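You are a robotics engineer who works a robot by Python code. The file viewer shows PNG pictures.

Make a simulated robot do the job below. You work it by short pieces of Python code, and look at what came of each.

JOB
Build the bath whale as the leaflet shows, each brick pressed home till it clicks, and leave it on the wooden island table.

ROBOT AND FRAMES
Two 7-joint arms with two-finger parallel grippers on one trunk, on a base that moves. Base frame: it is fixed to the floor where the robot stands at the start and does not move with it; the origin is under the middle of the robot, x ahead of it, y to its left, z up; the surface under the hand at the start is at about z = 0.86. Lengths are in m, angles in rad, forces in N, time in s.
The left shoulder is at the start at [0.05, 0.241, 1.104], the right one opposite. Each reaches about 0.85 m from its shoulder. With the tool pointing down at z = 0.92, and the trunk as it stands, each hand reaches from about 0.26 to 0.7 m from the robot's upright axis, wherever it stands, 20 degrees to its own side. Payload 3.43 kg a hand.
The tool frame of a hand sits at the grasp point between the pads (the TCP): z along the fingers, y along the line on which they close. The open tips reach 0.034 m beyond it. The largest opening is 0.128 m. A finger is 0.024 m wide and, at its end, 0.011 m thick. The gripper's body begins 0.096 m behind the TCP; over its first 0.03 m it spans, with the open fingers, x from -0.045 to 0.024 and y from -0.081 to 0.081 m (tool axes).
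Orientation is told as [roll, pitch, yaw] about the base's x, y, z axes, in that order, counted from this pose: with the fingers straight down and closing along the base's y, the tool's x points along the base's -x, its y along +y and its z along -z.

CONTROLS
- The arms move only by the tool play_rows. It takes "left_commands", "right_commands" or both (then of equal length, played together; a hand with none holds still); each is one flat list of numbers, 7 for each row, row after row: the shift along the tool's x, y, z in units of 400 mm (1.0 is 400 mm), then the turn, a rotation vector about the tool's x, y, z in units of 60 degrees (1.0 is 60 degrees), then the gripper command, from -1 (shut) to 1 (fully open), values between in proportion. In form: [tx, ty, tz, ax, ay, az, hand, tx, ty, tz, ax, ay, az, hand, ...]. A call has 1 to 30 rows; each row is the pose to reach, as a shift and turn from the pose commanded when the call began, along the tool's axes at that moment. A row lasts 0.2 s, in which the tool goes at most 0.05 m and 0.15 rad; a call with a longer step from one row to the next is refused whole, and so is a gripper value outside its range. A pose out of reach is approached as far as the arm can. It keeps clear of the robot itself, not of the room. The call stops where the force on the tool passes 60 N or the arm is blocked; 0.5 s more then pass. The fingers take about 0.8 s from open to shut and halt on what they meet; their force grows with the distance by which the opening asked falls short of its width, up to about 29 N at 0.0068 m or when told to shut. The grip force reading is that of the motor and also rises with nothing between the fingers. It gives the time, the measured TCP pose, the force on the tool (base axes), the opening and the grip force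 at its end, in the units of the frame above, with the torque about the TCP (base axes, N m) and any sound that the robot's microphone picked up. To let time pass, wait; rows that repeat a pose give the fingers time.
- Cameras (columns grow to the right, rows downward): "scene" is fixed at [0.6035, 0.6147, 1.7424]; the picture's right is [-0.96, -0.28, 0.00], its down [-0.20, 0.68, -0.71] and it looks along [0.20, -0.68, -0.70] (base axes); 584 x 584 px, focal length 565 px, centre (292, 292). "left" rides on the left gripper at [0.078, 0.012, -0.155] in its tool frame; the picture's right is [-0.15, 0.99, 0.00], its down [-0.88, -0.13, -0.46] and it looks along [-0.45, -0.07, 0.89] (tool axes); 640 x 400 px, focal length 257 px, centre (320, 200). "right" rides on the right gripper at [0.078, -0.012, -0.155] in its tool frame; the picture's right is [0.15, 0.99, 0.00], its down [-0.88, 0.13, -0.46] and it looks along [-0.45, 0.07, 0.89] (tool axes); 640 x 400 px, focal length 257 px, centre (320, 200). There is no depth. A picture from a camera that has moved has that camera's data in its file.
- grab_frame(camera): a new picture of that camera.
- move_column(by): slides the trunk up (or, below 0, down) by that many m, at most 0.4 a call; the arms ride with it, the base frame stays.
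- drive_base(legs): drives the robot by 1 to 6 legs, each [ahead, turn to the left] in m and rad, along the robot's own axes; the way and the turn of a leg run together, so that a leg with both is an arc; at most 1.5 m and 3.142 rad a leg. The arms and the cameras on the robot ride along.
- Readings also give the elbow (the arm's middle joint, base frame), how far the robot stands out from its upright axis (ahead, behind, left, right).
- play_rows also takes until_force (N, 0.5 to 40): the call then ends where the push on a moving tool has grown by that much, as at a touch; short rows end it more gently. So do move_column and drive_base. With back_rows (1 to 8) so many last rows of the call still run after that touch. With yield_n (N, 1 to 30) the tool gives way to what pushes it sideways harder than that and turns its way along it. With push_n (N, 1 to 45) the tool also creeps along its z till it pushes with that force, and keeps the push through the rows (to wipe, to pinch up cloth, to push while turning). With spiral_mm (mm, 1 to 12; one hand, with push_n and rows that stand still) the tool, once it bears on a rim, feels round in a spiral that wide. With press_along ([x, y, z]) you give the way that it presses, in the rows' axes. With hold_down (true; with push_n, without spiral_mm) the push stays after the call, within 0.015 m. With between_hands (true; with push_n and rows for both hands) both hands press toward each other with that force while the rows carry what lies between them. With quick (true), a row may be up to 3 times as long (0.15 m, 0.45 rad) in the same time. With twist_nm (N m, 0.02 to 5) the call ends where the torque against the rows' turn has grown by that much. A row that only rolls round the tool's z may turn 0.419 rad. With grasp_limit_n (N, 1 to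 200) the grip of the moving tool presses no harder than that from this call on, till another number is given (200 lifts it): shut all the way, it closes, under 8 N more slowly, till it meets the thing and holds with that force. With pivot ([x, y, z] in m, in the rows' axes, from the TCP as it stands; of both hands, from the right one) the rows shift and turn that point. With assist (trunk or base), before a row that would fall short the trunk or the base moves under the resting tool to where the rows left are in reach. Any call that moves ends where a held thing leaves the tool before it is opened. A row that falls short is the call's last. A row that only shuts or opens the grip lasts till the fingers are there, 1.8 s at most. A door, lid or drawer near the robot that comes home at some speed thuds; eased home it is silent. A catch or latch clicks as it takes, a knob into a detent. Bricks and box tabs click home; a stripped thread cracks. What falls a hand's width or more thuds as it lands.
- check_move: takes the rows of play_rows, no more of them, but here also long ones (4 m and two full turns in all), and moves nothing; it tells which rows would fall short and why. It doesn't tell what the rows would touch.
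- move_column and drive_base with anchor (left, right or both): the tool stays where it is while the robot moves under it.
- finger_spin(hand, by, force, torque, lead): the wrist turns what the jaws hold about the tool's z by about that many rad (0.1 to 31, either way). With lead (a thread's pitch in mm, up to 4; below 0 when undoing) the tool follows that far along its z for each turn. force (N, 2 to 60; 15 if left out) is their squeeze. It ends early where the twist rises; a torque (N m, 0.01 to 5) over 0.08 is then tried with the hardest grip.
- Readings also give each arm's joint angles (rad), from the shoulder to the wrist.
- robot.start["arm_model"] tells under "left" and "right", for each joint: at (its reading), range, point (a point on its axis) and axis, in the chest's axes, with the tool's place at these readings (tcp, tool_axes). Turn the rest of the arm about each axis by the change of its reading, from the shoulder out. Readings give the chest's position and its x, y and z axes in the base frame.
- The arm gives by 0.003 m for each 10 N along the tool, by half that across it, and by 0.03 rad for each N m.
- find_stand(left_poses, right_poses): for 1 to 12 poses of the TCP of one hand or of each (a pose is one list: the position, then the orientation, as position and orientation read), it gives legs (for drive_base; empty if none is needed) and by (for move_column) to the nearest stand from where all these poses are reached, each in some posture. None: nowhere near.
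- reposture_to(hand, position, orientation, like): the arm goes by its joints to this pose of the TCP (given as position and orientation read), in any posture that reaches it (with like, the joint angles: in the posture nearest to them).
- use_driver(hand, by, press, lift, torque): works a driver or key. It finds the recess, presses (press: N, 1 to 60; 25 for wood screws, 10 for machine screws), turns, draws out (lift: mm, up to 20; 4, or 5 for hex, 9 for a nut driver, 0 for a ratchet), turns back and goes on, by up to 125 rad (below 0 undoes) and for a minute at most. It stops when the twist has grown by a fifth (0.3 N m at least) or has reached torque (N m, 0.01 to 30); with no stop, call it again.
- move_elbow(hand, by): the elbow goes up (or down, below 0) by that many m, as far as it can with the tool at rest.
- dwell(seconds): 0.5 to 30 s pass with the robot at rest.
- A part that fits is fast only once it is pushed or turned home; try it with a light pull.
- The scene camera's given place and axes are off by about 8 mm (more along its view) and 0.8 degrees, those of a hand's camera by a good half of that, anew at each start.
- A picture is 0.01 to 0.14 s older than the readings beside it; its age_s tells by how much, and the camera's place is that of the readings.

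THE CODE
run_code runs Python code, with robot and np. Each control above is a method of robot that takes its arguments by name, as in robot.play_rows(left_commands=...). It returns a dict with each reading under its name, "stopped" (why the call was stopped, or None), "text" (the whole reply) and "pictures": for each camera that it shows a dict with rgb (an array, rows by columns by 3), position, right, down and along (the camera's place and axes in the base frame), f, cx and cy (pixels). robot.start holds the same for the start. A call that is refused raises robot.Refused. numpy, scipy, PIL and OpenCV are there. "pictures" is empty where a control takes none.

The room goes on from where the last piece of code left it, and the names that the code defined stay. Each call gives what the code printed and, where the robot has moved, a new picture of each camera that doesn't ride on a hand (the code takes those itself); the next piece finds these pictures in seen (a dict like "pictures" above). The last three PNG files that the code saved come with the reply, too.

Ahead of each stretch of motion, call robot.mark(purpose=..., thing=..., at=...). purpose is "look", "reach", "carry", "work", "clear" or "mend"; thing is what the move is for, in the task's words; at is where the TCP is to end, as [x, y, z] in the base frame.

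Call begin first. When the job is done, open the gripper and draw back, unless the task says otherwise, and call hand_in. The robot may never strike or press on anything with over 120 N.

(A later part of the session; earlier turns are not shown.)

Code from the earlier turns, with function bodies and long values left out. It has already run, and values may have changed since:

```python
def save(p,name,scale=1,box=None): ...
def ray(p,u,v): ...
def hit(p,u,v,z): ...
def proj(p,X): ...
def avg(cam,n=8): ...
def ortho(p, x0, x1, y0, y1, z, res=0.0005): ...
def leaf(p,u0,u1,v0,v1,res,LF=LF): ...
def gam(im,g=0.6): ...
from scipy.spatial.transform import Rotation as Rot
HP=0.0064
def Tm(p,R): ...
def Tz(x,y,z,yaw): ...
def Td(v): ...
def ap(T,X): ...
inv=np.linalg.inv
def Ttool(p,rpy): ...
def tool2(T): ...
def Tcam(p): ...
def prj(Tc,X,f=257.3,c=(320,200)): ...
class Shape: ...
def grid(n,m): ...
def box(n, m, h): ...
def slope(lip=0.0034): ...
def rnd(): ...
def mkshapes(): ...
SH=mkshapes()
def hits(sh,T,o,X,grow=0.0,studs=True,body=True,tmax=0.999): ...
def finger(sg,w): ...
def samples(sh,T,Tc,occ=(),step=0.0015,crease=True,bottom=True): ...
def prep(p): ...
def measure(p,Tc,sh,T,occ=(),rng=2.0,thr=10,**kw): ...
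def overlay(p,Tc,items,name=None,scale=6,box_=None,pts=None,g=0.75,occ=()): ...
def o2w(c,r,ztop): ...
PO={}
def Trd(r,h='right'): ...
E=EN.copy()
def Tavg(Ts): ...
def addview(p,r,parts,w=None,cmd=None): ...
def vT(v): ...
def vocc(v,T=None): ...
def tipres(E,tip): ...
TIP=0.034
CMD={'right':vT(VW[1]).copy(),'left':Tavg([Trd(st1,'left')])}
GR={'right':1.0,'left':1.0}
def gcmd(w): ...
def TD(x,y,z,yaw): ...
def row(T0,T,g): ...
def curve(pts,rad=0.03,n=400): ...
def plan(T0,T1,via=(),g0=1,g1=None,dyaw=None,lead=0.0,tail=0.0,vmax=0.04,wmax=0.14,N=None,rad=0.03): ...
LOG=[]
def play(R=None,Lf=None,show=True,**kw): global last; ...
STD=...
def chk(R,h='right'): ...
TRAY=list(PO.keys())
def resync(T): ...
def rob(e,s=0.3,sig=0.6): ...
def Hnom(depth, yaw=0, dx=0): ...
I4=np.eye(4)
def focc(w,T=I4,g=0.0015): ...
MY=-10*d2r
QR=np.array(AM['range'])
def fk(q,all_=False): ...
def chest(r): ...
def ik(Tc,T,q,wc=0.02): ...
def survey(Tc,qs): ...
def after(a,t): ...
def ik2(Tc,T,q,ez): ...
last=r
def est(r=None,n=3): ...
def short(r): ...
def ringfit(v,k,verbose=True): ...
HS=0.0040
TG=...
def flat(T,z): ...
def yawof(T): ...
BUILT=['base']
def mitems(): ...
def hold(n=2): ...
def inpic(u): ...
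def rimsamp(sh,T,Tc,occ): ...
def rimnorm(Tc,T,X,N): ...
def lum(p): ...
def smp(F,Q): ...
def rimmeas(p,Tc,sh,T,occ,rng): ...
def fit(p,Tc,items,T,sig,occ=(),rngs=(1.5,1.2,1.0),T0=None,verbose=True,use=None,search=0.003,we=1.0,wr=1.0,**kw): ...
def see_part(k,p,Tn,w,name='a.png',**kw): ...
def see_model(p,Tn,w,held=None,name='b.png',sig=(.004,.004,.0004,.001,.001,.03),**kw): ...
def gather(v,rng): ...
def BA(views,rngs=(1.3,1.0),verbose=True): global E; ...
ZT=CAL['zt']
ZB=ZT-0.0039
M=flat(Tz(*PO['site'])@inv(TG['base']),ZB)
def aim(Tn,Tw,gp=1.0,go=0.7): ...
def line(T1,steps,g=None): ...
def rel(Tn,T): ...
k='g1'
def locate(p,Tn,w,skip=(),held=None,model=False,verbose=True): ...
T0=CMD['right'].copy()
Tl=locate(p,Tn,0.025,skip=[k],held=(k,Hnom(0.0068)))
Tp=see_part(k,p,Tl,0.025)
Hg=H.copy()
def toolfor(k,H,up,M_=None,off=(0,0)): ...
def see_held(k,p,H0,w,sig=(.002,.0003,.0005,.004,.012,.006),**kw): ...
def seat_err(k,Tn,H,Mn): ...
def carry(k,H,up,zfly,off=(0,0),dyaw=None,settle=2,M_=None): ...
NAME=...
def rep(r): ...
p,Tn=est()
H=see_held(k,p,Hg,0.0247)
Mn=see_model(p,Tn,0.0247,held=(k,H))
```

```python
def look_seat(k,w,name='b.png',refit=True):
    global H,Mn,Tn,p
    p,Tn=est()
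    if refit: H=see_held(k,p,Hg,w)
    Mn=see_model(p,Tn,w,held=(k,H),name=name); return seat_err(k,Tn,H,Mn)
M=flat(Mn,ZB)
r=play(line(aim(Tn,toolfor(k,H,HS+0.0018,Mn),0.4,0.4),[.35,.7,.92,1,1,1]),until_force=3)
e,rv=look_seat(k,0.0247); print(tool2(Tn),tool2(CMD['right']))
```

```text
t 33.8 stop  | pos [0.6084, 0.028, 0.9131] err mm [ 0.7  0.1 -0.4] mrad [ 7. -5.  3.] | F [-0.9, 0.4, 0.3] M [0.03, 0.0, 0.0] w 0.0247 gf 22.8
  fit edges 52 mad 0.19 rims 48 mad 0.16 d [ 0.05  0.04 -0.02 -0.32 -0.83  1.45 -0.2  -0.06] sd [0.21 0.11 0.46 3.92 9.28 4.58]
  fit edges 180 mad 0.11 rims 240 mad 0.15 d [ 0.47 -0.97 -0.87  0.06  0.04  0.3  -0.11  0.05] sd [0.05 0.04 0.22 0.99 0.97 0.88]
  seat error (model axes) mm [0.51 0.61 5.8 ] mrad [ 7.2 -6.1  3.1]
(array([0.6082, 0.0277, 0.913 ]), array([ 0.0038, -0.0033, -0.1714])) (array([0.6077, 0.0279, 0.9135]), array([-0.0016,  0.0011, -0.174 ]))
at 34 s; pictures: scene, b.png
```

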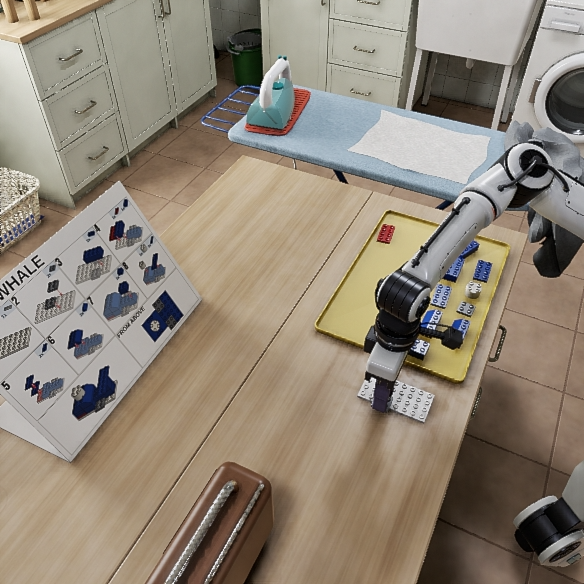

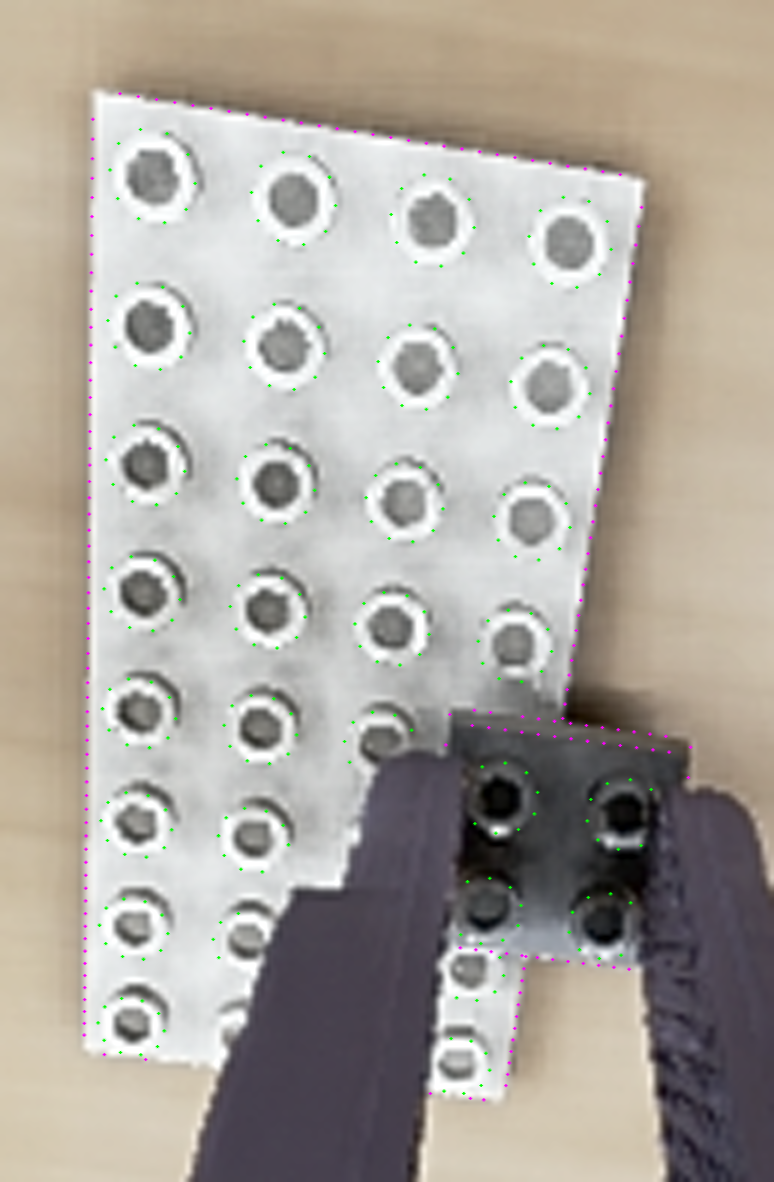

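```python
def shift(d,dyaw=0,T=None):
    p_,o_=tool2(CMD['right'] if T is None else T); return Ttool(p_+M[:3,:3]@np.array(d,float),o_+[0,0,dyaw])
robot.mark(purpose='work',thing=NAME[k],at=[float(x) for x in toolfor(k,H,0)[:3,3]])
g=-1
R=[(shift([-e[0],-e[1],-0.0004],-rv[2]),g)]+[(shift([-e[0],-e[1],-z],-rv[2]),g) for z in np.arange(0.0008,0.0095,0.0007)]
r=play(R,until_force=7); print(r['text'])
e,rv=look_seat(k,0.0247)
```

```text
t 36.8 stop  | pos [0.6068, 0.0289, 0.9073] err mm [-0.2  1.5  3. ] mrad [ 7. -7.  6.] | F [0.2, -0.2, 6.9] M [-0.11, 0.08, 0.04] w 0.0247 gf 22.4
    {'heard': 'click'}
clock: 36.8
left_position: [0.0864, 0.4239, 1.1]
left_orientation: [-0.008, 0.001, 0.832]
left_ft_force: [0.9, 0.6, -0.9]
left_torque: [0.0, 0.02, 0.01]
left_grip_width: 0.1282
left_gripper_force: 0.1
left_joint angles: [2.279, 1.058, -1.667, 1.852, -1.066, 1.96, -2.108]
left_elbow: [-0.1864, 0.4601, 1.2112]
right_position: [0.6068, 0.0289, 0.9073]
right_orientation: [0.005, -0.006, -0.171]
right_ft_force: [0.2, -0.2, 6.9]
right_torque: [-0.11, 0.08, 0.04]
right_grip_width: 0.0247
right_gripper_force: 22.4
right_joint angles: [-1.005, 2.37, 0.805, 1.447, 2.019, -1.299, 1.309]
right_elbow: [0.4685, -0.2292, 1.214]
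right joints allow a turn about the tool's z of: [1.745, -4.363]
trunk travel left (down, up): [-0.273, 0.128]
robot x, y, heading: [-0.012, -0.042, 0.684]
stands out: [0.588, 0.28, 0.566, 0.52]
chest position: [-0.0127, -0.0401, 1.1027]
chest axes: [[0.7776, 0.6288, 0.0006], [-0.6288, 0.7776, -0.0003], [-0.0007, -0.0001, 1.0]]
heard: click
  fit edges 44 mad 0.24 rims 48 mad 0.15 d [ 0.09  0.02  0.02 -0.16 -3.2   0.52 -0.14 -0.06] sd [0.21 0.11 0.46 3.93 9.75 4.73]
  fit edges 181 mad 0.13 rims 240 mad 0.15 d [-0.19  0.79 -0.42  0.03 -0.18  1.44 -0.07  0.05] sd [0.05 0.04 0.21 0.99 0.97 0.84]
  seat error (model axes) mm [ 0.07 -0.01  0.04] mrad [  7.4 -10.    1.6]
at 37 s; pictures: scene, b.png
```

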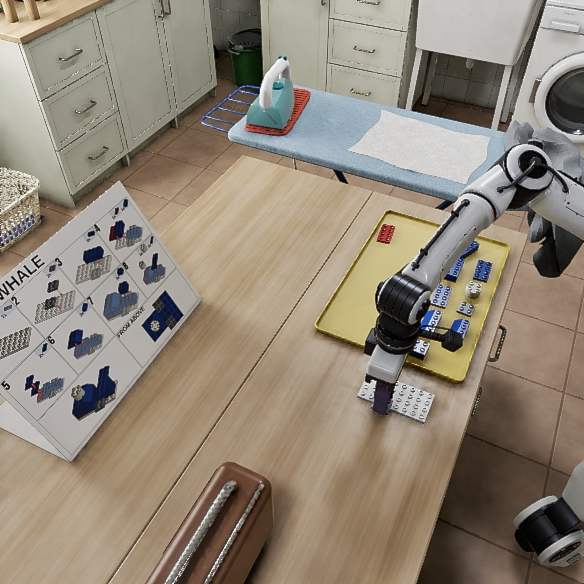

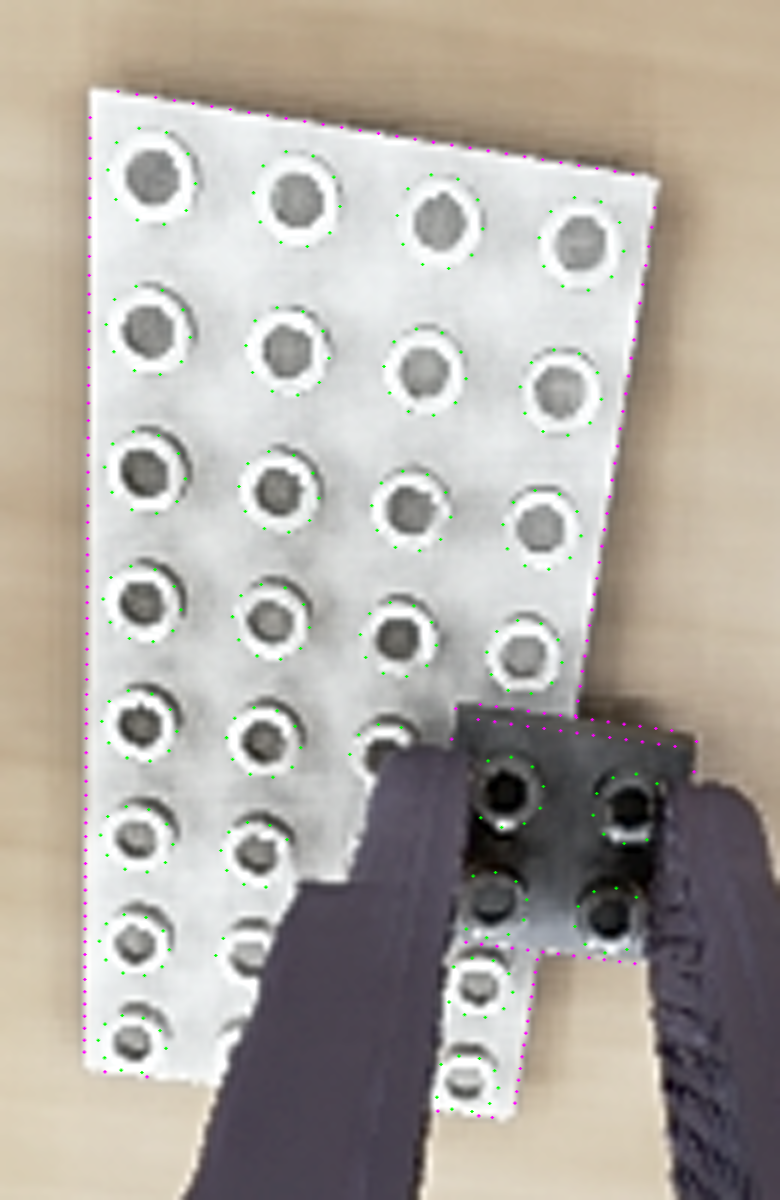

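```python
def release(k,wopen):
    global M
    M=flat(Mn,ZB); BUILT.append(k)
    p_,o_=tool2(CMD['right']); p_[2]=Tn[2,3]-0.0003; T0=Ttool(p_,o_)
    robot.mark(purpose='clear',thing=NAME[k],at=[float(p_[0]),float(p_[1]),float(p_[2]+0.04)])
    r=play([(T0,-1),(T0,gcmd(wopen))]); assert abs(r['right_grip_width']-wopen)<0.003,r['right_grip_width']
def reach(k,wopen,zfly,up=0.03,yoff=0.0,dyaw=None,dx=0.0,dy=0.0):
    b=PO[k]; c=CMD['right'][:3,3]; t=ap(Tz(b[0],b[1],0,b[3]),[dx,dy,0])
    robot.mark(purpose='reach',thing=NAME[k],at=[float(t[0]),float(t[1]),float(ZT+TIP+0.005)])
    R=plan(CMD['right'],TD(t[0],t[1],ZT+TIP+up,b[3]+yoff),via=[[c[0],c[1],zfly],[t[0],t[1],zfly]],g0=GR['right'],g1=gcmd(wopen),lead=min(0.04,0.8*(zfly-c[2])),tail=0.015,vmax=0.035,rad=0.025,dyaw=dyaw)
    R=R+[R[-1]]; assert len(R)<=30,len(R)
    tx=robot.check_move(right_commands=[float(x) for T,g in R for x in row(CMD['right'],T,g)])['text']; assert tx.startswith('every row'),tx
    r=play(R); assert not short(r); return look_part(k)
def look_part(k,name='a.png'):
    global p,Tn,Tp
    w=last['right_grip_width']; p,Tn=est()
    if len(TRAY)>3: Tn=locate(p,Tn,w,skip=[k],verbose=False)
    Tp=see_part(k,p,Tn,w,name=name); print(rel(Tn,Tp)); return Tp
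release(k,0.036)
k='g2'; reach(k,0.034,0.955); save(p,'r.png',2)
```

```text
t 37.9 stop  | pos [0.6079, 0.0268, 0.9067] err mm [ 0.9 -0.6 -0.6] mrad [ 3. -4. -3.] | F [0.8, 0.2, -0.2] M [-0.02, -0.01, 0.02] w 0.0358 gf 0.1
t 41.2 stop  | pos [0.4784, -0.2558, 0.9281] err mm [0.2 0.  0.3] mrad [ 4. -3.  7.] | F [0.6, 0.6, -0.3] M [-0.02, -0.01, 0.03] w 0.0345 gf 0.2
  fit edges 91 mad 0.12 rims 48 mad 0.11 d [-0.07 -0.01  0.02  0.01  0.04 -0.13 -0.18 -0.01] sd [0.15 0.08 0.38 1.   1.   6.21]
part in hand axes: dx 0.66 dy 0.18 tips above its bottom 30.57 dyaw -8.0 mrad; tool tilt [ 1.6 -1.7]
at 41 s; pictures: scene, a.png, r.png
```

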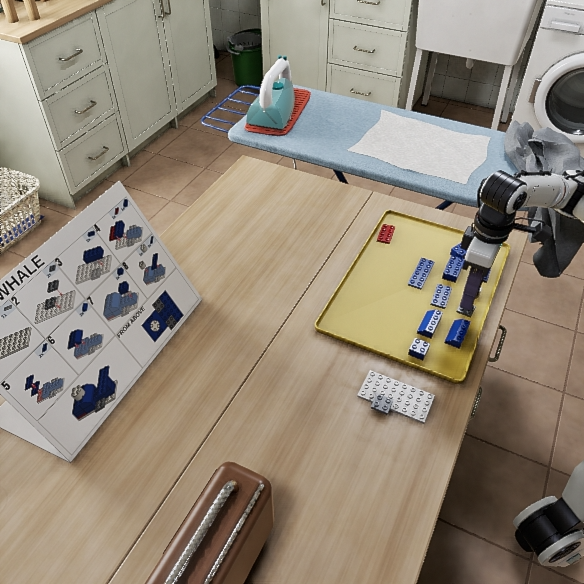

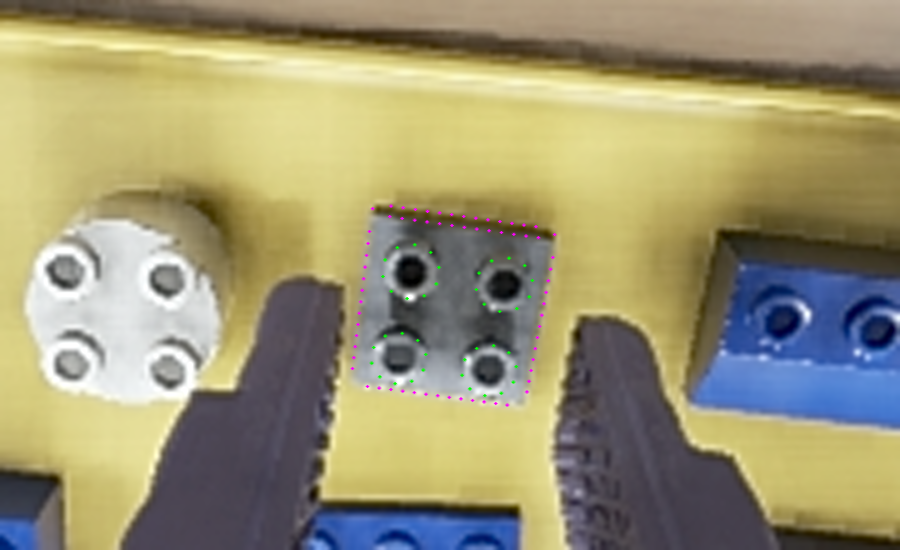

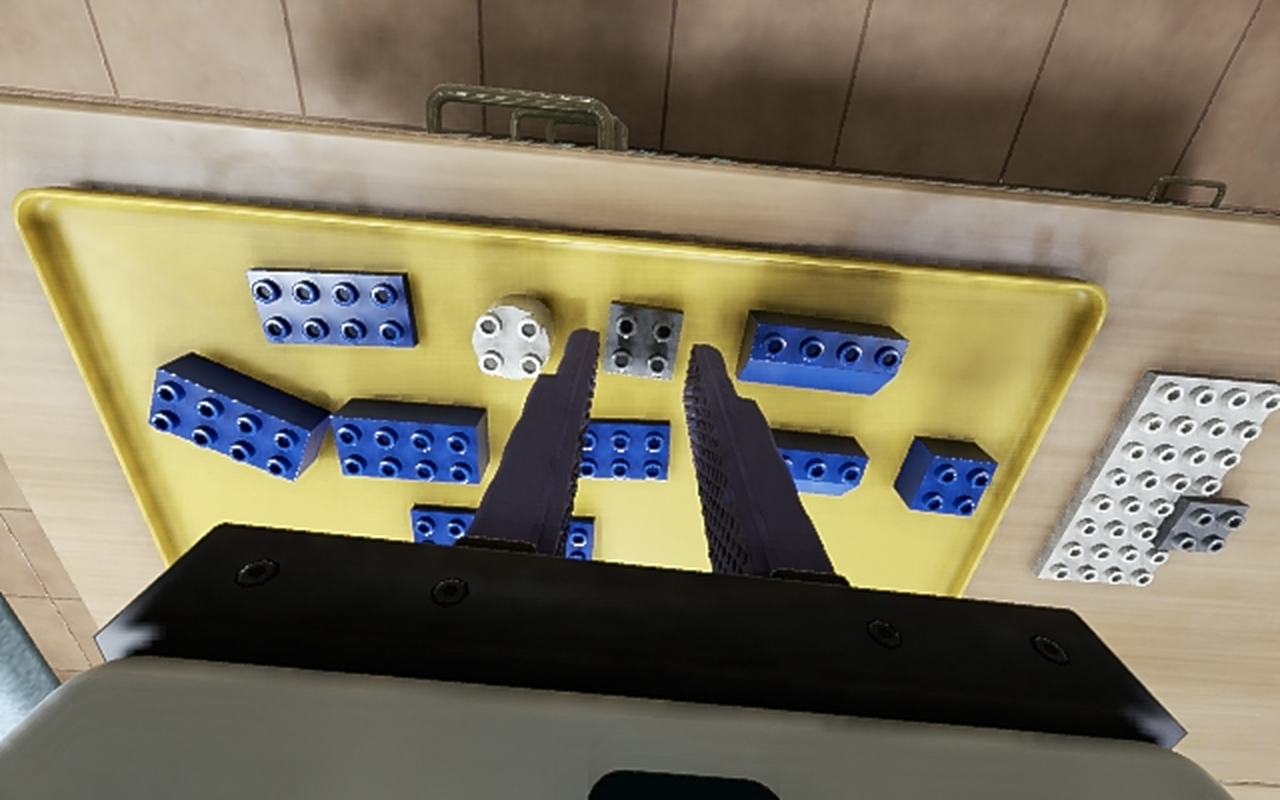

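```python
def descend(k,depth,yoff=0.0,dx=0.0,dy=0.0):
    t=ap(Tp,[dx,dy,0]); Tw=TD(t[0],t[1],ZT+TIP+depth,yawof(Tp)+yoff); L=CMD['right'][2,3]-Tw[2,3]; n=max(3,int(np.ceil(L/0.005)))
    steps=list((np.arange(n)+1)/n*(1-0.0015/L))+[1,1]
    r=play(line(aim(Tn,Tw,0.4,0.4),steps),until_force=3)
    if short(r): resync(Trd(r))
    look_part(k); assert not short(r),'stopped'
def grip(k,wexp,depth,limit=29,ztol=0.0006,xtol=0.002,dx=0.0,ytol=0.004):
    global H,Hg
    p_,o_=tool2(Tn); D=inv(Tz(*p_,o_[2]))@Tp; dz=depth-(-D[2,3]-TIP)
    assert abs(D[0,3]-dx)<xtol and abs(D[1,3])<ytol,'off'
    T0=CMD['right'].copy(); R=[]
    if abs(dz)>ztol: T0[2,3]+=0.7*dz; R=[(T0,GR['right'])]
    r=play(R+[(T0,-1)],grasp_limit_n=limit); assert abs(r['right_grip_width']-wexp)<0.002,'width'
    look_part(k); H=inv(Tn)@Tp; Hg=H.copy(); TRAY.remove(k)
descend(k,HP+0.0008)
```

```text
t 43.0 stop  | pos [0.4781, -0.2548, 0.9064] err mm [-0.3  1.   1.7] mrad [ 3. -4.  1.] | F [-0.5, 0.6, -0.4] M [0.01, -0.02, 0.01] w 0.0345 gf 0.0
  fit edges 74 mad 0.16 rims 48 mad 0.12 d [-0.08  0.02  0.03  0.01  0.04  2.04 -0.24 -0.05] sd [0.16 0.09 0.37 1.   1.   6.34]
part in hand axes: dx 0.62 dy -0.81 tips above its bottom 7.48 dyaw 3.3 mrad; tool tilt [ 0.8 -1.1]
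at 43 s; pictures: scene, a.png
```

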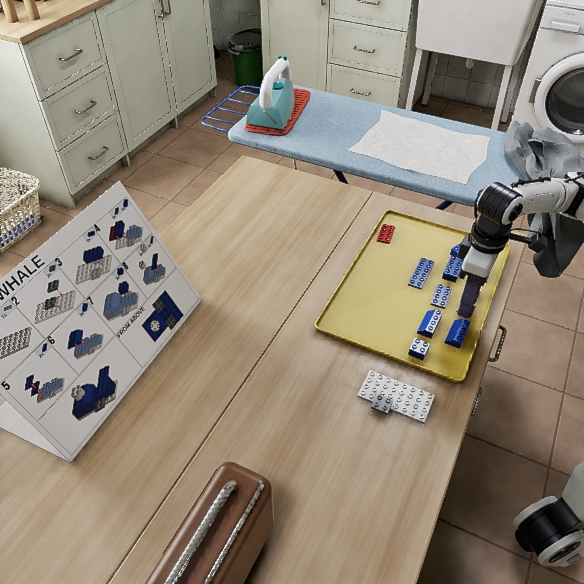

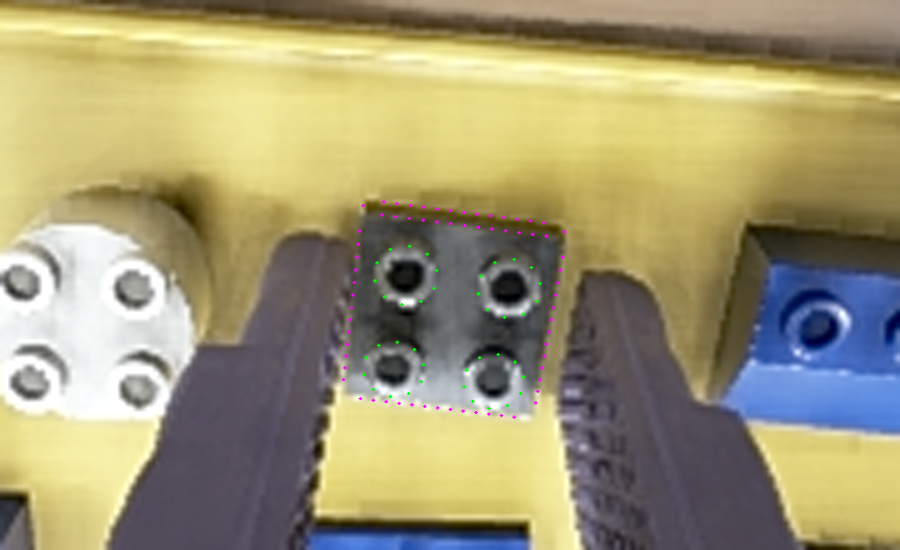

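```python
grip(k,0.0247,HP+0.0008,limit=24)
assert -H[2,3]<0 and H[2,3]-TIP<0.0086,H[2,3]
r=carry(k,H,HS+0.007,0.955)
e,rv=look_seat(k,0.0247)
```

```text
t 44.0 stop  | pos [0.478, -0.2549, 0.9064] err mm [-0.4  0.9  1.7] mrad [ 1. -4.  1.] | F [-0.8, -0.9, -0.2] M [0.02, -0.01, -0.02] w 0.0246 gf 22.8
  fit edges 52 mad 0.18 rims 12 mad 0.27 d [-0.    0.84  0.12 -0.   -0.03  6.12 -0.17 -0.18] sd [0.17 0.22 0.39 1.   1.   9.96]
part in hand axes: dx 0.82 dy 0.17 tips above its bottom 7.41 dyaw 7.3 mrad; tool tilt [ 0.7 -1.1]
t 46.9 stop  | pos [0.5976, -0.0352, 0.9209] err mm [ 1.5 -1.4  2.2] mrad [1. 0. 0.] | F [0.5, -0.2, 0.6] M [0.0, 0.02, -0.01] w 0.0246 gf 22.6
  fit edges 55 mad 0.22 rims 48 mad 0.14 d [-0.07 -0.07  0.02  0.49  1.14 -3.48 -0.23 -0.04] sd [0.21 0.11 0.45 3.92 9.28 4.58]
  fit edges 274 mad 0.12 rims 264 mad 0.14 d [ 0.44 -2.05  0.66  0.06  0.02 -6.79 -0.12  0.04] sd [0.05 0.05 0.18 0.97 0.96 0.86]
  seat error (model axes) mm [ 0.73  1.39 12.2 ] mrad [1.5 3.3 3.6]
at 47 s; pictures: scene, a.png, b.png
```

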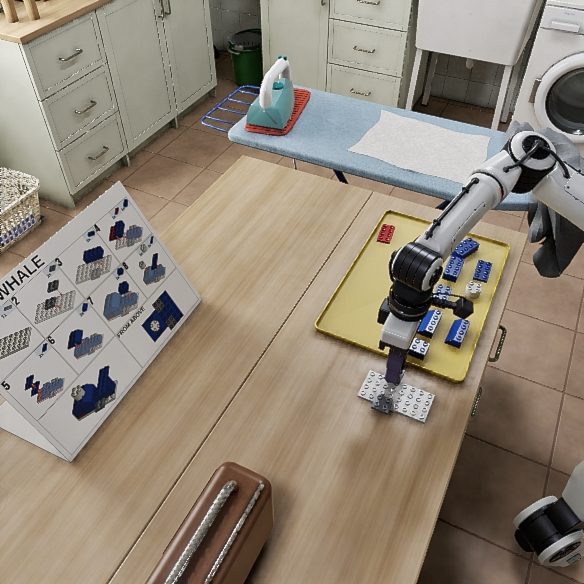

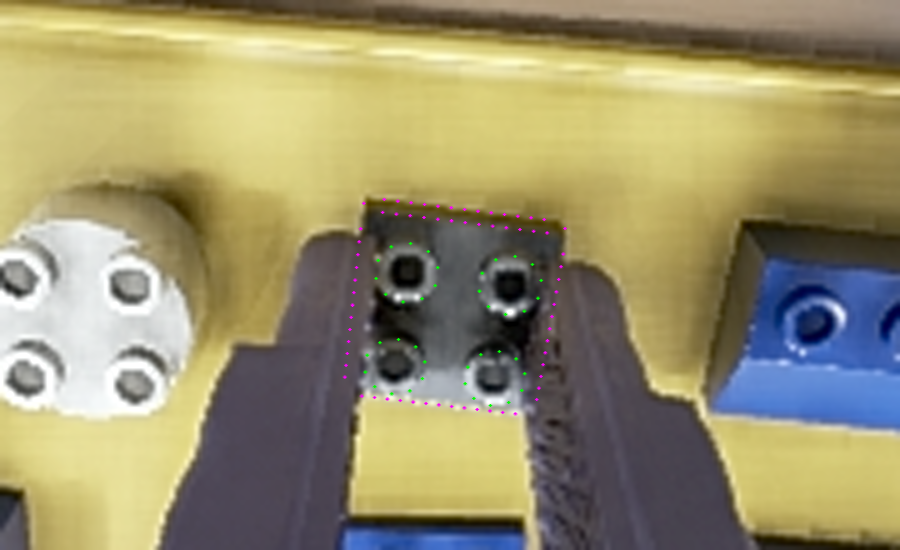

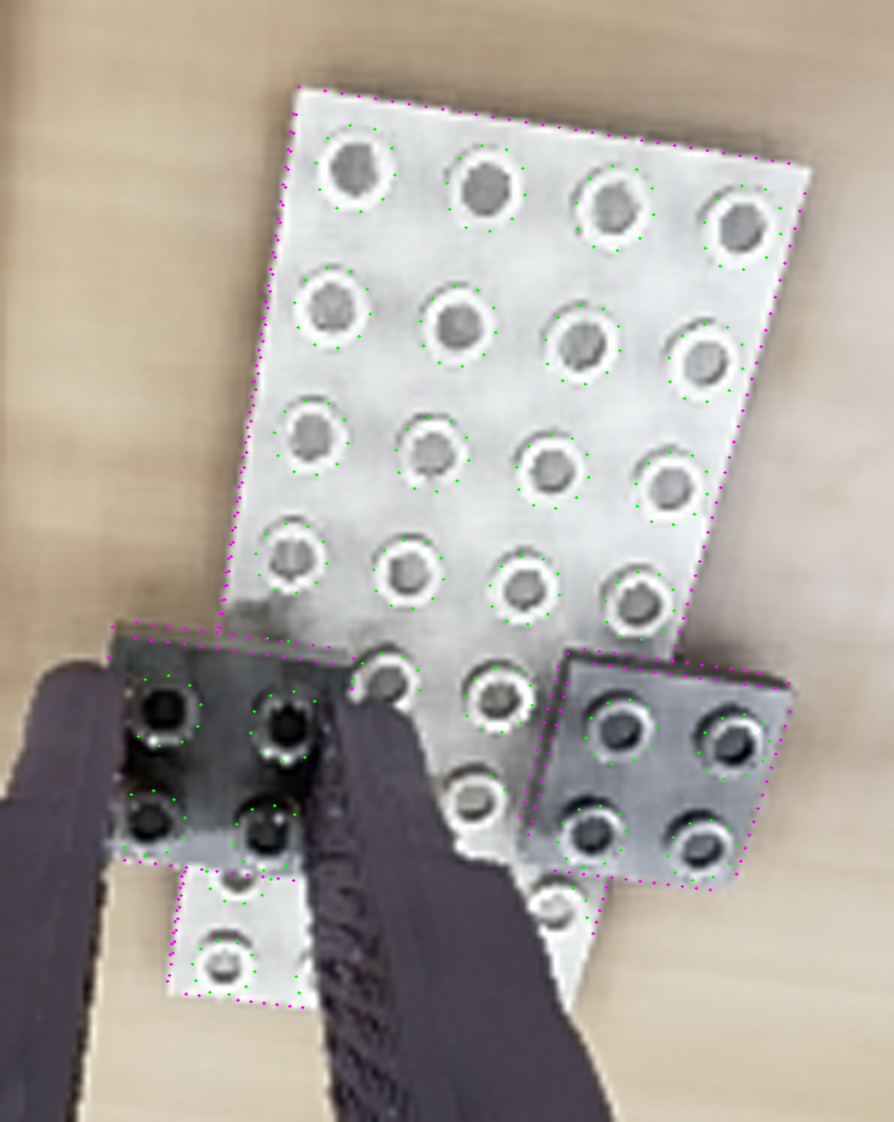

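```python
def approach(k,w,up=HS+0.0018,off=(0,0),go=0.5):
    global M,e,rv
    M=flat(Mn,ZB); Tw=toolfor(k,H,up,Mn,off); L=abs(CMD['right'][2,3]-Tw[2,3])
    steps=[.35,.7,.92,1,1,1] if L<0.012 else list(np.linspace(0,0.95,int(L/0.004)+2)[1:])+[1,1,1]
    r=play(line(aim(Tn,Tw,0.6,go),steps),until_force=3)
    if short(r): resync(Trd(r))
    e,rv=look_seat(k,w); assert not short(r),'touched early'
def press(k,w,over=0.0037,fmax=12,tol=0.0012):
    global e,rv
    assert np.hypot(e[0],e[1])<tol and abs(rv[2])<0.015,'not lined up'
    robot.mark(purpose='work',thing=NAME[k],at=[float(x) for x in toolfor(k,H,0)[:3,3]])
    zs=np.r_[0.0004,np.arange(0.0011,e[2]+over+0.0004,0.0009)]
    r=play([(shift([-e[0],-e[1],-z],-rv[2]),-1) for z in zs],until_force=fmax)
    if short(r): resync(Trd(r))
    e,rv=look_seat(k,w); return r
approach(k,0.0247)
r=press(k,0.0247)
```

```text
t 48.3 stop  | pos [0.5958, -0.0347, 0.9134] err mm [0.3 0.6 0.4] mrad [2. 3. 4.] | F [0.4, 0.1, -0.1] M [0.0, 0.0, 0.02] w 0.0246 gf 22.6
  fit edges 52 mad 0.19 rims 48 mad 0.16 d [ 0.01 -0.05  0.02  0.35 -3.8  -3.45 -0.19 -0.06] sd [0.21 0.11 0.45 3.92 9.31 4.61]
  fit edges 274 mad 0.13 rims 264 mad 0.17 d [-0.83  0.68  0.17  0.11  0.21 -0.31 -0.17  0.03] sd [0.05 0.05 0.18 0.97 0.96 0.83]
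  seat error (model axes) mm [0.16 0.39 6.09] mrad [ 1.  -0.2  3.5]
t 50.9 stop  | pos [0.595, -0.0345, 0.9091] err mm [-0.2  1.2  6.2] mrad [ 1. -4.  1.] | F [2.2, -0.4, 7.9] M [-0.02, 0.01, -0.01] w 0.0246 gf 23.2
    {'heard': 'click'}
  fit edges 47 mad 0.16 rims 48 mad 0.17 d [ 0.   -0.04  0.    0.17  0.39 -2.86 -0.16 -0.07] sd [0.21 0.11 0.46 3.92 9.59 4.69]
  fit edges 276 mad 0.12 rims 276 mad 0.14 d [-0.5   0.85  0.75  0.26  0.08 -3.59 -0.12  0.06] sd [0.05 0.05 0.16 0.96 0.95 0.79]
  seat error (model axes) mm [ 0.08  0.12 -0.03] mrad [-2.  -2.6  2.2]
at 51 s; pictures: scene, b.png
```

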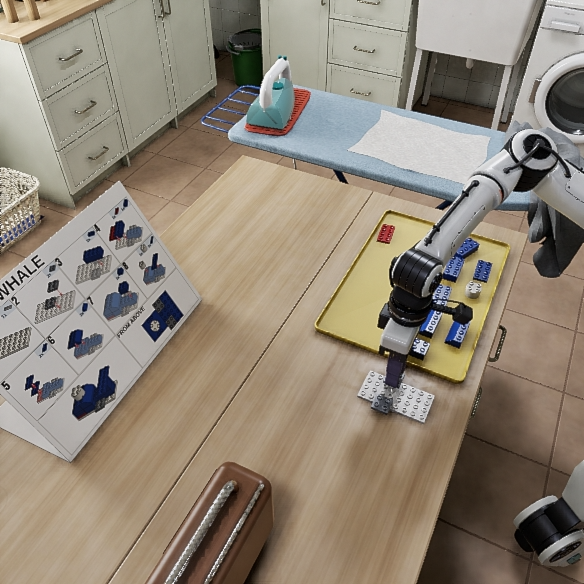

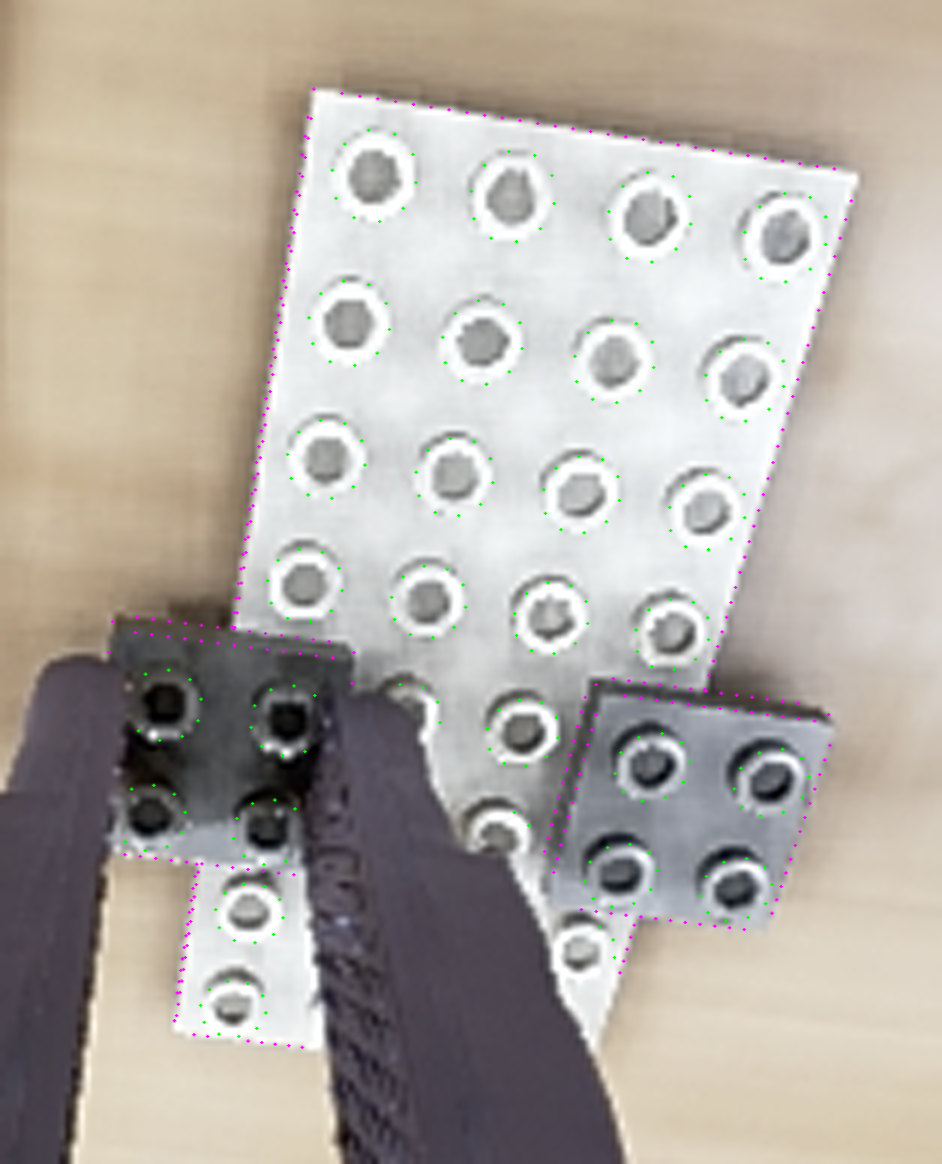

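```python
release(k,0.036)
k='b2'; reach(k,0.046,0.96,up=0.034,yoff=np.pi/2); save(p,'r.png',2)
descend(k,0.0122,yoff=np.pi/2)
```

```text
t 51.8 stop  | pos [0.5948, -0.0346, 0.9091] err mm [-0.4  1.1  1. ] mrad [ 1. -2.  1.] | F [-0.2, 0.3, 0.2] M [0.02, 0.02, -0.02] w 0.0357 gf 0.1
Traceback (most recent call last):
  File "code40", line 3, in <module>
    k='b2'; reach(k,0.046,0.96,up=0.034,yoff=np.pi/2); save(p,'r.png',2)
            ~~~~~^^^^^^^^^^^^^^^^^^^^^^^^^^^^^^^^^^^^
  File "code36", line 13, in reach
    tx=robot.check_move(right_commands=[float(x) for T,g in R for x in row(CMD['right'],T,g)])['text']; assert tx.startswith('every row'),tx
                                                                                                               ~~~~~~~~~~~~~^^^^^^^^^^^^^
AssertionError: right hand would fall short: row 11, 12, 13, 14, 15, 16, 17 (row 11: joint 1, 6 at its end (1 is at the shoulder); short by 0.012 m and 0.035 rad; another posture of the arm reaches the last pose; with assist the robot looks for a place from which the rows are in reach)
at 52 s; pictures: scene
```

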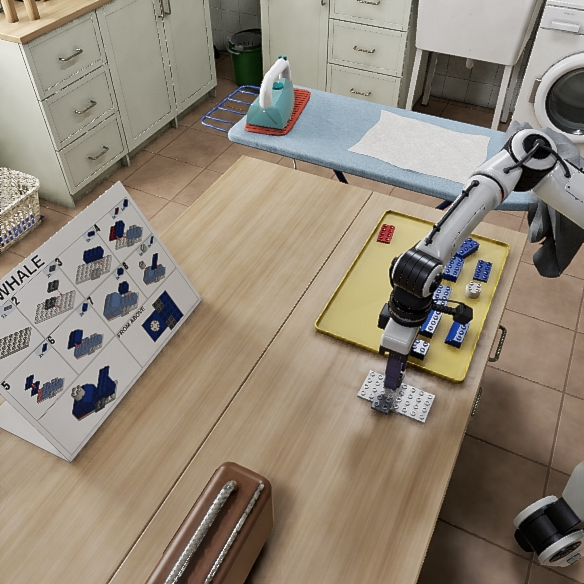

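```python
for c_,r_,kw in LOG[8:]: print(r_['right_position'],np.round(r_['right_joint angles'],2),r_['right_elbow'])
def ck(R): return robot.check_move(right_commands=[float(x) for T,g in R for x in row(CMD['right'],T,g)])['text']
b=PO['b2']; c=CMD['right'][:3,3]
for zf,mid in [(0.94,None),(0.96,None),(1.0,None),(1.04,None),(0.96,(0.62,-0.3)),(0.96,(0.66,-0.4)),(0.96,(0.47,-0.2)),(0.94,(0.45,-0.15))]:
    via=[[c[0],c[1],zf]]+([[*mid,zf]] if mid else [])+[[b[0],b[1],zf]]
    R=plan(CMD['right'],TD(b[0],b[1],ZT+TIP+0.012,b[3]+np.pi/2),via=via,lead=0.03,tail=0.03,vmax=0.035,rad=0.05)
    print(zf,mid,len(R),ck(R)[:200])
```

```text
[0.5868, -0.0008, 0.8943] [-0.96  2.26  0.78  1.61  1.95 -1.28  1.38] [0.46, -0.2671, 1.2097]
[0.5868, -0.0009, 0.8942] [-0.96  2.26  0.78  1.61  1.95 -1.28  1.38] [0.46, -0.2671, 1.2097]
[0.5038, -0.1057, 0.9281] [-0.56  1.8   0.67  2.09  1.78 -1.55  1.43] [0.415, -0.3921, 1.1636]
[0.505, -0.1048, 0.9048] [-0.61  1.81  0.64  2.09  1.75 -1.49  1.42] [0.417, -0.3918, 1.1645]
[0.5052, -0.1047, 0.9065] [-0.61  1.81  0.64  2.09  1.75 -1.49  1.42] [0.417, -0.3918, 1.1645]
[0.6059, 0.0291, 0.9208] [-0.98  2.37  0.81  1.44  2.03 -1.32  1.31] [0.4653, -0.2316, 1.2205]
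[0.6084, 0.028, 0.9131] [-1.    2.37  0.81  1.44  2.02 -1.31  1.31] [0.4682, -0.2295, 1.2182]
[0.6068, 0.0289, 0.9073] [-1.    2.37  0.8   1.45  2.02 -1.3   1.31] [0.4685, -0.2292, 1.214]
[0.6079, 0.0268, 0.9067] [-1.    2.37  0.8   1.45  2.02 -1.3   1.32] [0.4685, -0.2292, 1.214]
[0.4784, -0.2558, 0.9281] [-0.96  1.21  1.36  2.21  1.62 -1.98  1.22] [0.3097, -0.475, 1.0435]
[0.4781, -0.2548, 0.9064] [-0.98  1.18  1.3   2.22  1.56 -1.92  1.21] [0.3008, -0.4763, 1.0383]
[0.478, -0.2549, 0.9064] [-0.98  1.18  1.3   2.22  1.56 -1.92  1.21] [0.3008, -0.4763, 1.0383]
[0.5976, -0.0352, 0.9209] [-0.91  2.15  0.82  1.62  1.92 -1.39  1.32] [0.4579, -0.2971, 1.201]
[0.5958, -0.0347, 0.9134] [-0.92  2.15  0.81  1.62  1.91 -1.38  1.33] [0.458, -0.2967, 1.1998]
[0.595, -0.0345, 0.9091] [-0.9   2.17  0.75  1.63  1.92 -1.33  1.33] [0.4551, -0.2937, 1.207]
[0.5948, -0.0346, 0.9091] [-0.89  2.17  0.75  1.63  1.92 -1.33  1.33] [0.4567, -0.2902, 1.2094]
0.94 None 16 every row is in reach
0.96 None 17 every row is in reach
1.0 None 19 every row is in reach
1.04 None 21 every row is in reach
0.96 (0.62, -0.3) 17 every row is in reach
0.96 (0.66, -0.4) 20 every row is in reach
0.96 (0.47, -0.2) 17 every row is in reach
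0.94 (0.45, -0.15) 17 every row is in reach
at 52 s; pictures: scene
```

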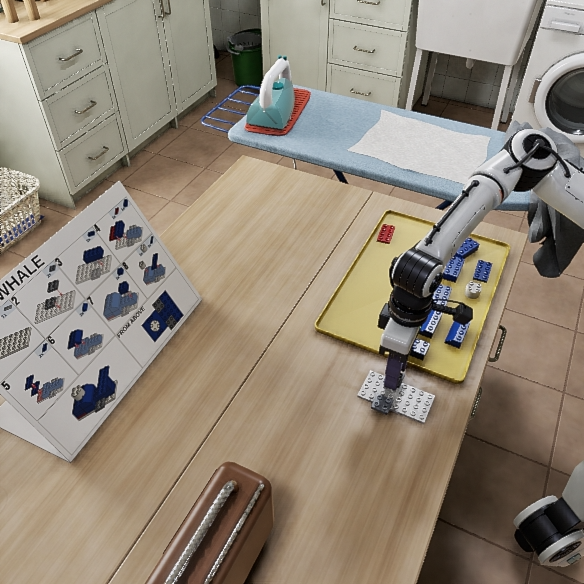

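```python
def jac(q):
    F,pts,axs=fk(q,True); return F,np.r_[np.cross(axs,F[:3,3]-pts).T,axs.T],pts
def sim(q,Ts,Tc=None):
    Tc=chest(last) if Tc is None else Tc; q=np.array(q,float); out=[]
    for T in Ts:
        Tl=inv(Tc)@T
        for it in range(40):
            F,J,pts=jac(q); er=np.r_[Tl[:3,3]-F[:3,3],Rot.from_matrix(Tl[:3,:3]@F[:3,:3].T).as_rotvec()]
            if np.abs(er).max()<1e-4: break
            dq=J.T@np.linalg.solve(J@J.T+1e-5*np.eye(6),er); dq*=min(1,0.04/np.abs(dq).max()); q=q+dq
        out.append(np.r_[q,ap(Tc,pts[3])[2]])
    return np.array(out)
q_=[-1.0,2.37,0.8,1.45,2.02,-1.3,1.32]
R=plan(TD(0.6079,0.0268,0.9067,MY),TD(0.4784,-0.2558,0.9281,-0.237),via=[[0.6079,0.0268,0.955],[0.4784,-0.2558,0.955]])
print(sim(q_,[T for T,g in R])[-1].round(2))
qn=last['right_joint angles']
for zf,mid in [(0.96,None),(1.0,None),(1.04,None),(0.96,(0.62,-0.3)),(0.96,(0.47,-0.2)),(1.0,(0.47,-0.2)),(1.0,(0.47,-0.1))]:
    via=[[c[0],c[1],zf]]+([[*mid,zf]] if mid else [])+[[b[0],b[1],zf]]
    R=plan(CMD['right'],TD(b[0],b[1],ZT+TIP+0.034,b[3]+np.pi/2),via=via,lead=0.03,tail=0.03,vmax=0.035,rad=0.05)
    Q=sim(qn,[T for T,g in R]); print(zf,mid,Q[-1].round(2),'min margin',np.minimum(Q[:,:7]-QR[:,0],QR[:,1]-Q[:,:7]).min().round(2),ck(R)[:60])
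```

```text
[-0.39  1.1   0.96  2.21  1.48 -2.23  1.21  0.98]
0.96 None [-0.61  0.95  1.45  1.82  1.12 -2.33 -0.8   0.97] min margin -0.39 every row is in reach
1.0 None [-0.53  0.94  1.42  1.82  1.06 -2.38 -0.84  0.96] min margin -0.51 every row is in reach
1.04 None [-0.45  0.93  1.39  1.82  1.   -2.42 -0.87  0.95] min margin -0.61 every row is in reach
0.96 (0.62, -0.3) [-0.57  0.95  1.43  1.82  1.09 -2.36 -0.82  0.96] min margin -0.39 every row is in reach
0.96 (0.47, -0.2) [-0.62  0.95  1.45  1.82  1.13 -2.33 -0.8   0.97] min margin -0.42 every row is in reach
1.0 (0.47, -0.2) [-0.54  0.94  1.42  1.82  1.07 -2.37 -0.83  0.96] min margin -0.55 every row is in reach
1.0 (0.47, -0.1) [-0.54  0.94  1.42  1.82  1.07 -2.37 -0.83  0.96] min margin -0.54 every row is in reach
at 52 s; pictures: scene
```

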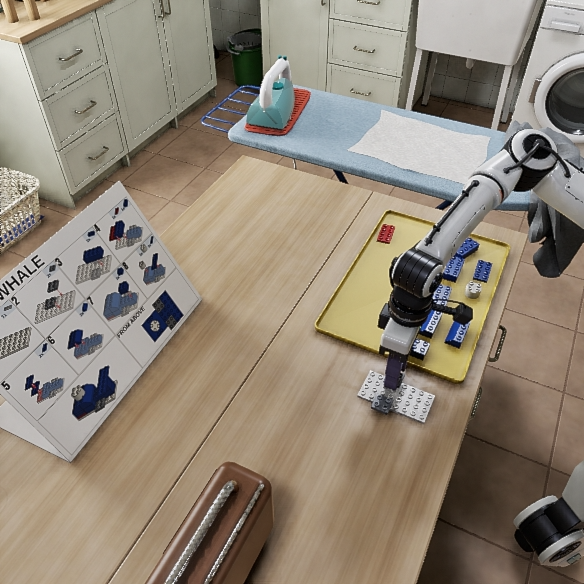

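```python
def safe(mk,opts):
    for o in opts:
        R=mk(**o)
        if len(R)>30: continue
        tx=ck(R)
        if tx.startswith('every row'): return R
        print('  skip',o,tx[:110])
    raise AssertionError('no path')
def reach(k,wopen,zfly,up=0.03,yoff=0.0,dyaw=None,dx=0.0,dy=0.0):
    b=PO[k]; c=CMD['right'][:3,3]; t=ap(Tz(b[0],b[1],0,b[3]),[dx,dy,0])
    robot.mark(purpose='reach',thing=NAME[k],at=[float(t[0]),float(t[1]),float(ZT+TIP+0.005)])
    def mk(zf,rad):
        R=plan(CMD['right'],TD(t[0],t[1],ZT+TIP+up,b[3]+yoff),via=[[c[0],c[1],zf],[t[0],t[1],zf]],g0=GR['right'],g1=gcmd(wopen),lead=min(0.04,0.8*(zf-c[2])),tail=0.025,vmax=0.035,rad=rad,dyaw=dyaw); return R+[R[-1]]
    R=safe(mk,[dict(zf=zfly+dz,rad=rad) for dz in (0,0.01,0.02,0.04) for rad in ((0.025,0.035) if zfly-c[2]<0.07 else (0.045,0.035))])
    r=play(R); print('  q',np.round(r['right_joint angles'],2),r['right_elbow']); assert not short(r); return look_part(k)
k='b2'; reach(k,0.046,1.0,up=0.034,yoff=np.pi/2); save(p,'r.png',2)
```

```text
t 57.3 stop  | pos [0.4961, -0.4415, 0.933] err mm [-0.2  0.4  1.2] mrad [ 0.  1. -2.] | F [-0.2, -0.9, 0.1] M [0.01, -0.03, -0.03] w 0.0457 gf 0.1
  q [ 1.08  2.31 -1.24  1.82  1.87 -1.45 -0.74] [0.2029, -0.4916, 1.2009]
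  fit edges 150 mad 0.13 rims 95 mad 0.14 d [-0.15  0.13  0.01 -0.12  0.06 -1.23 -0.28  0.06] sd [0.06 0.13 0.32 0.99 1.   2.42]
part in hand axes: dx 0.01 dy 0.83 tips above its bottom 33.96 dyaw -1.7 mrad; tool tilt [-0.3  1.1]
at 57 s; pictures: scene, a.png, r.png
```

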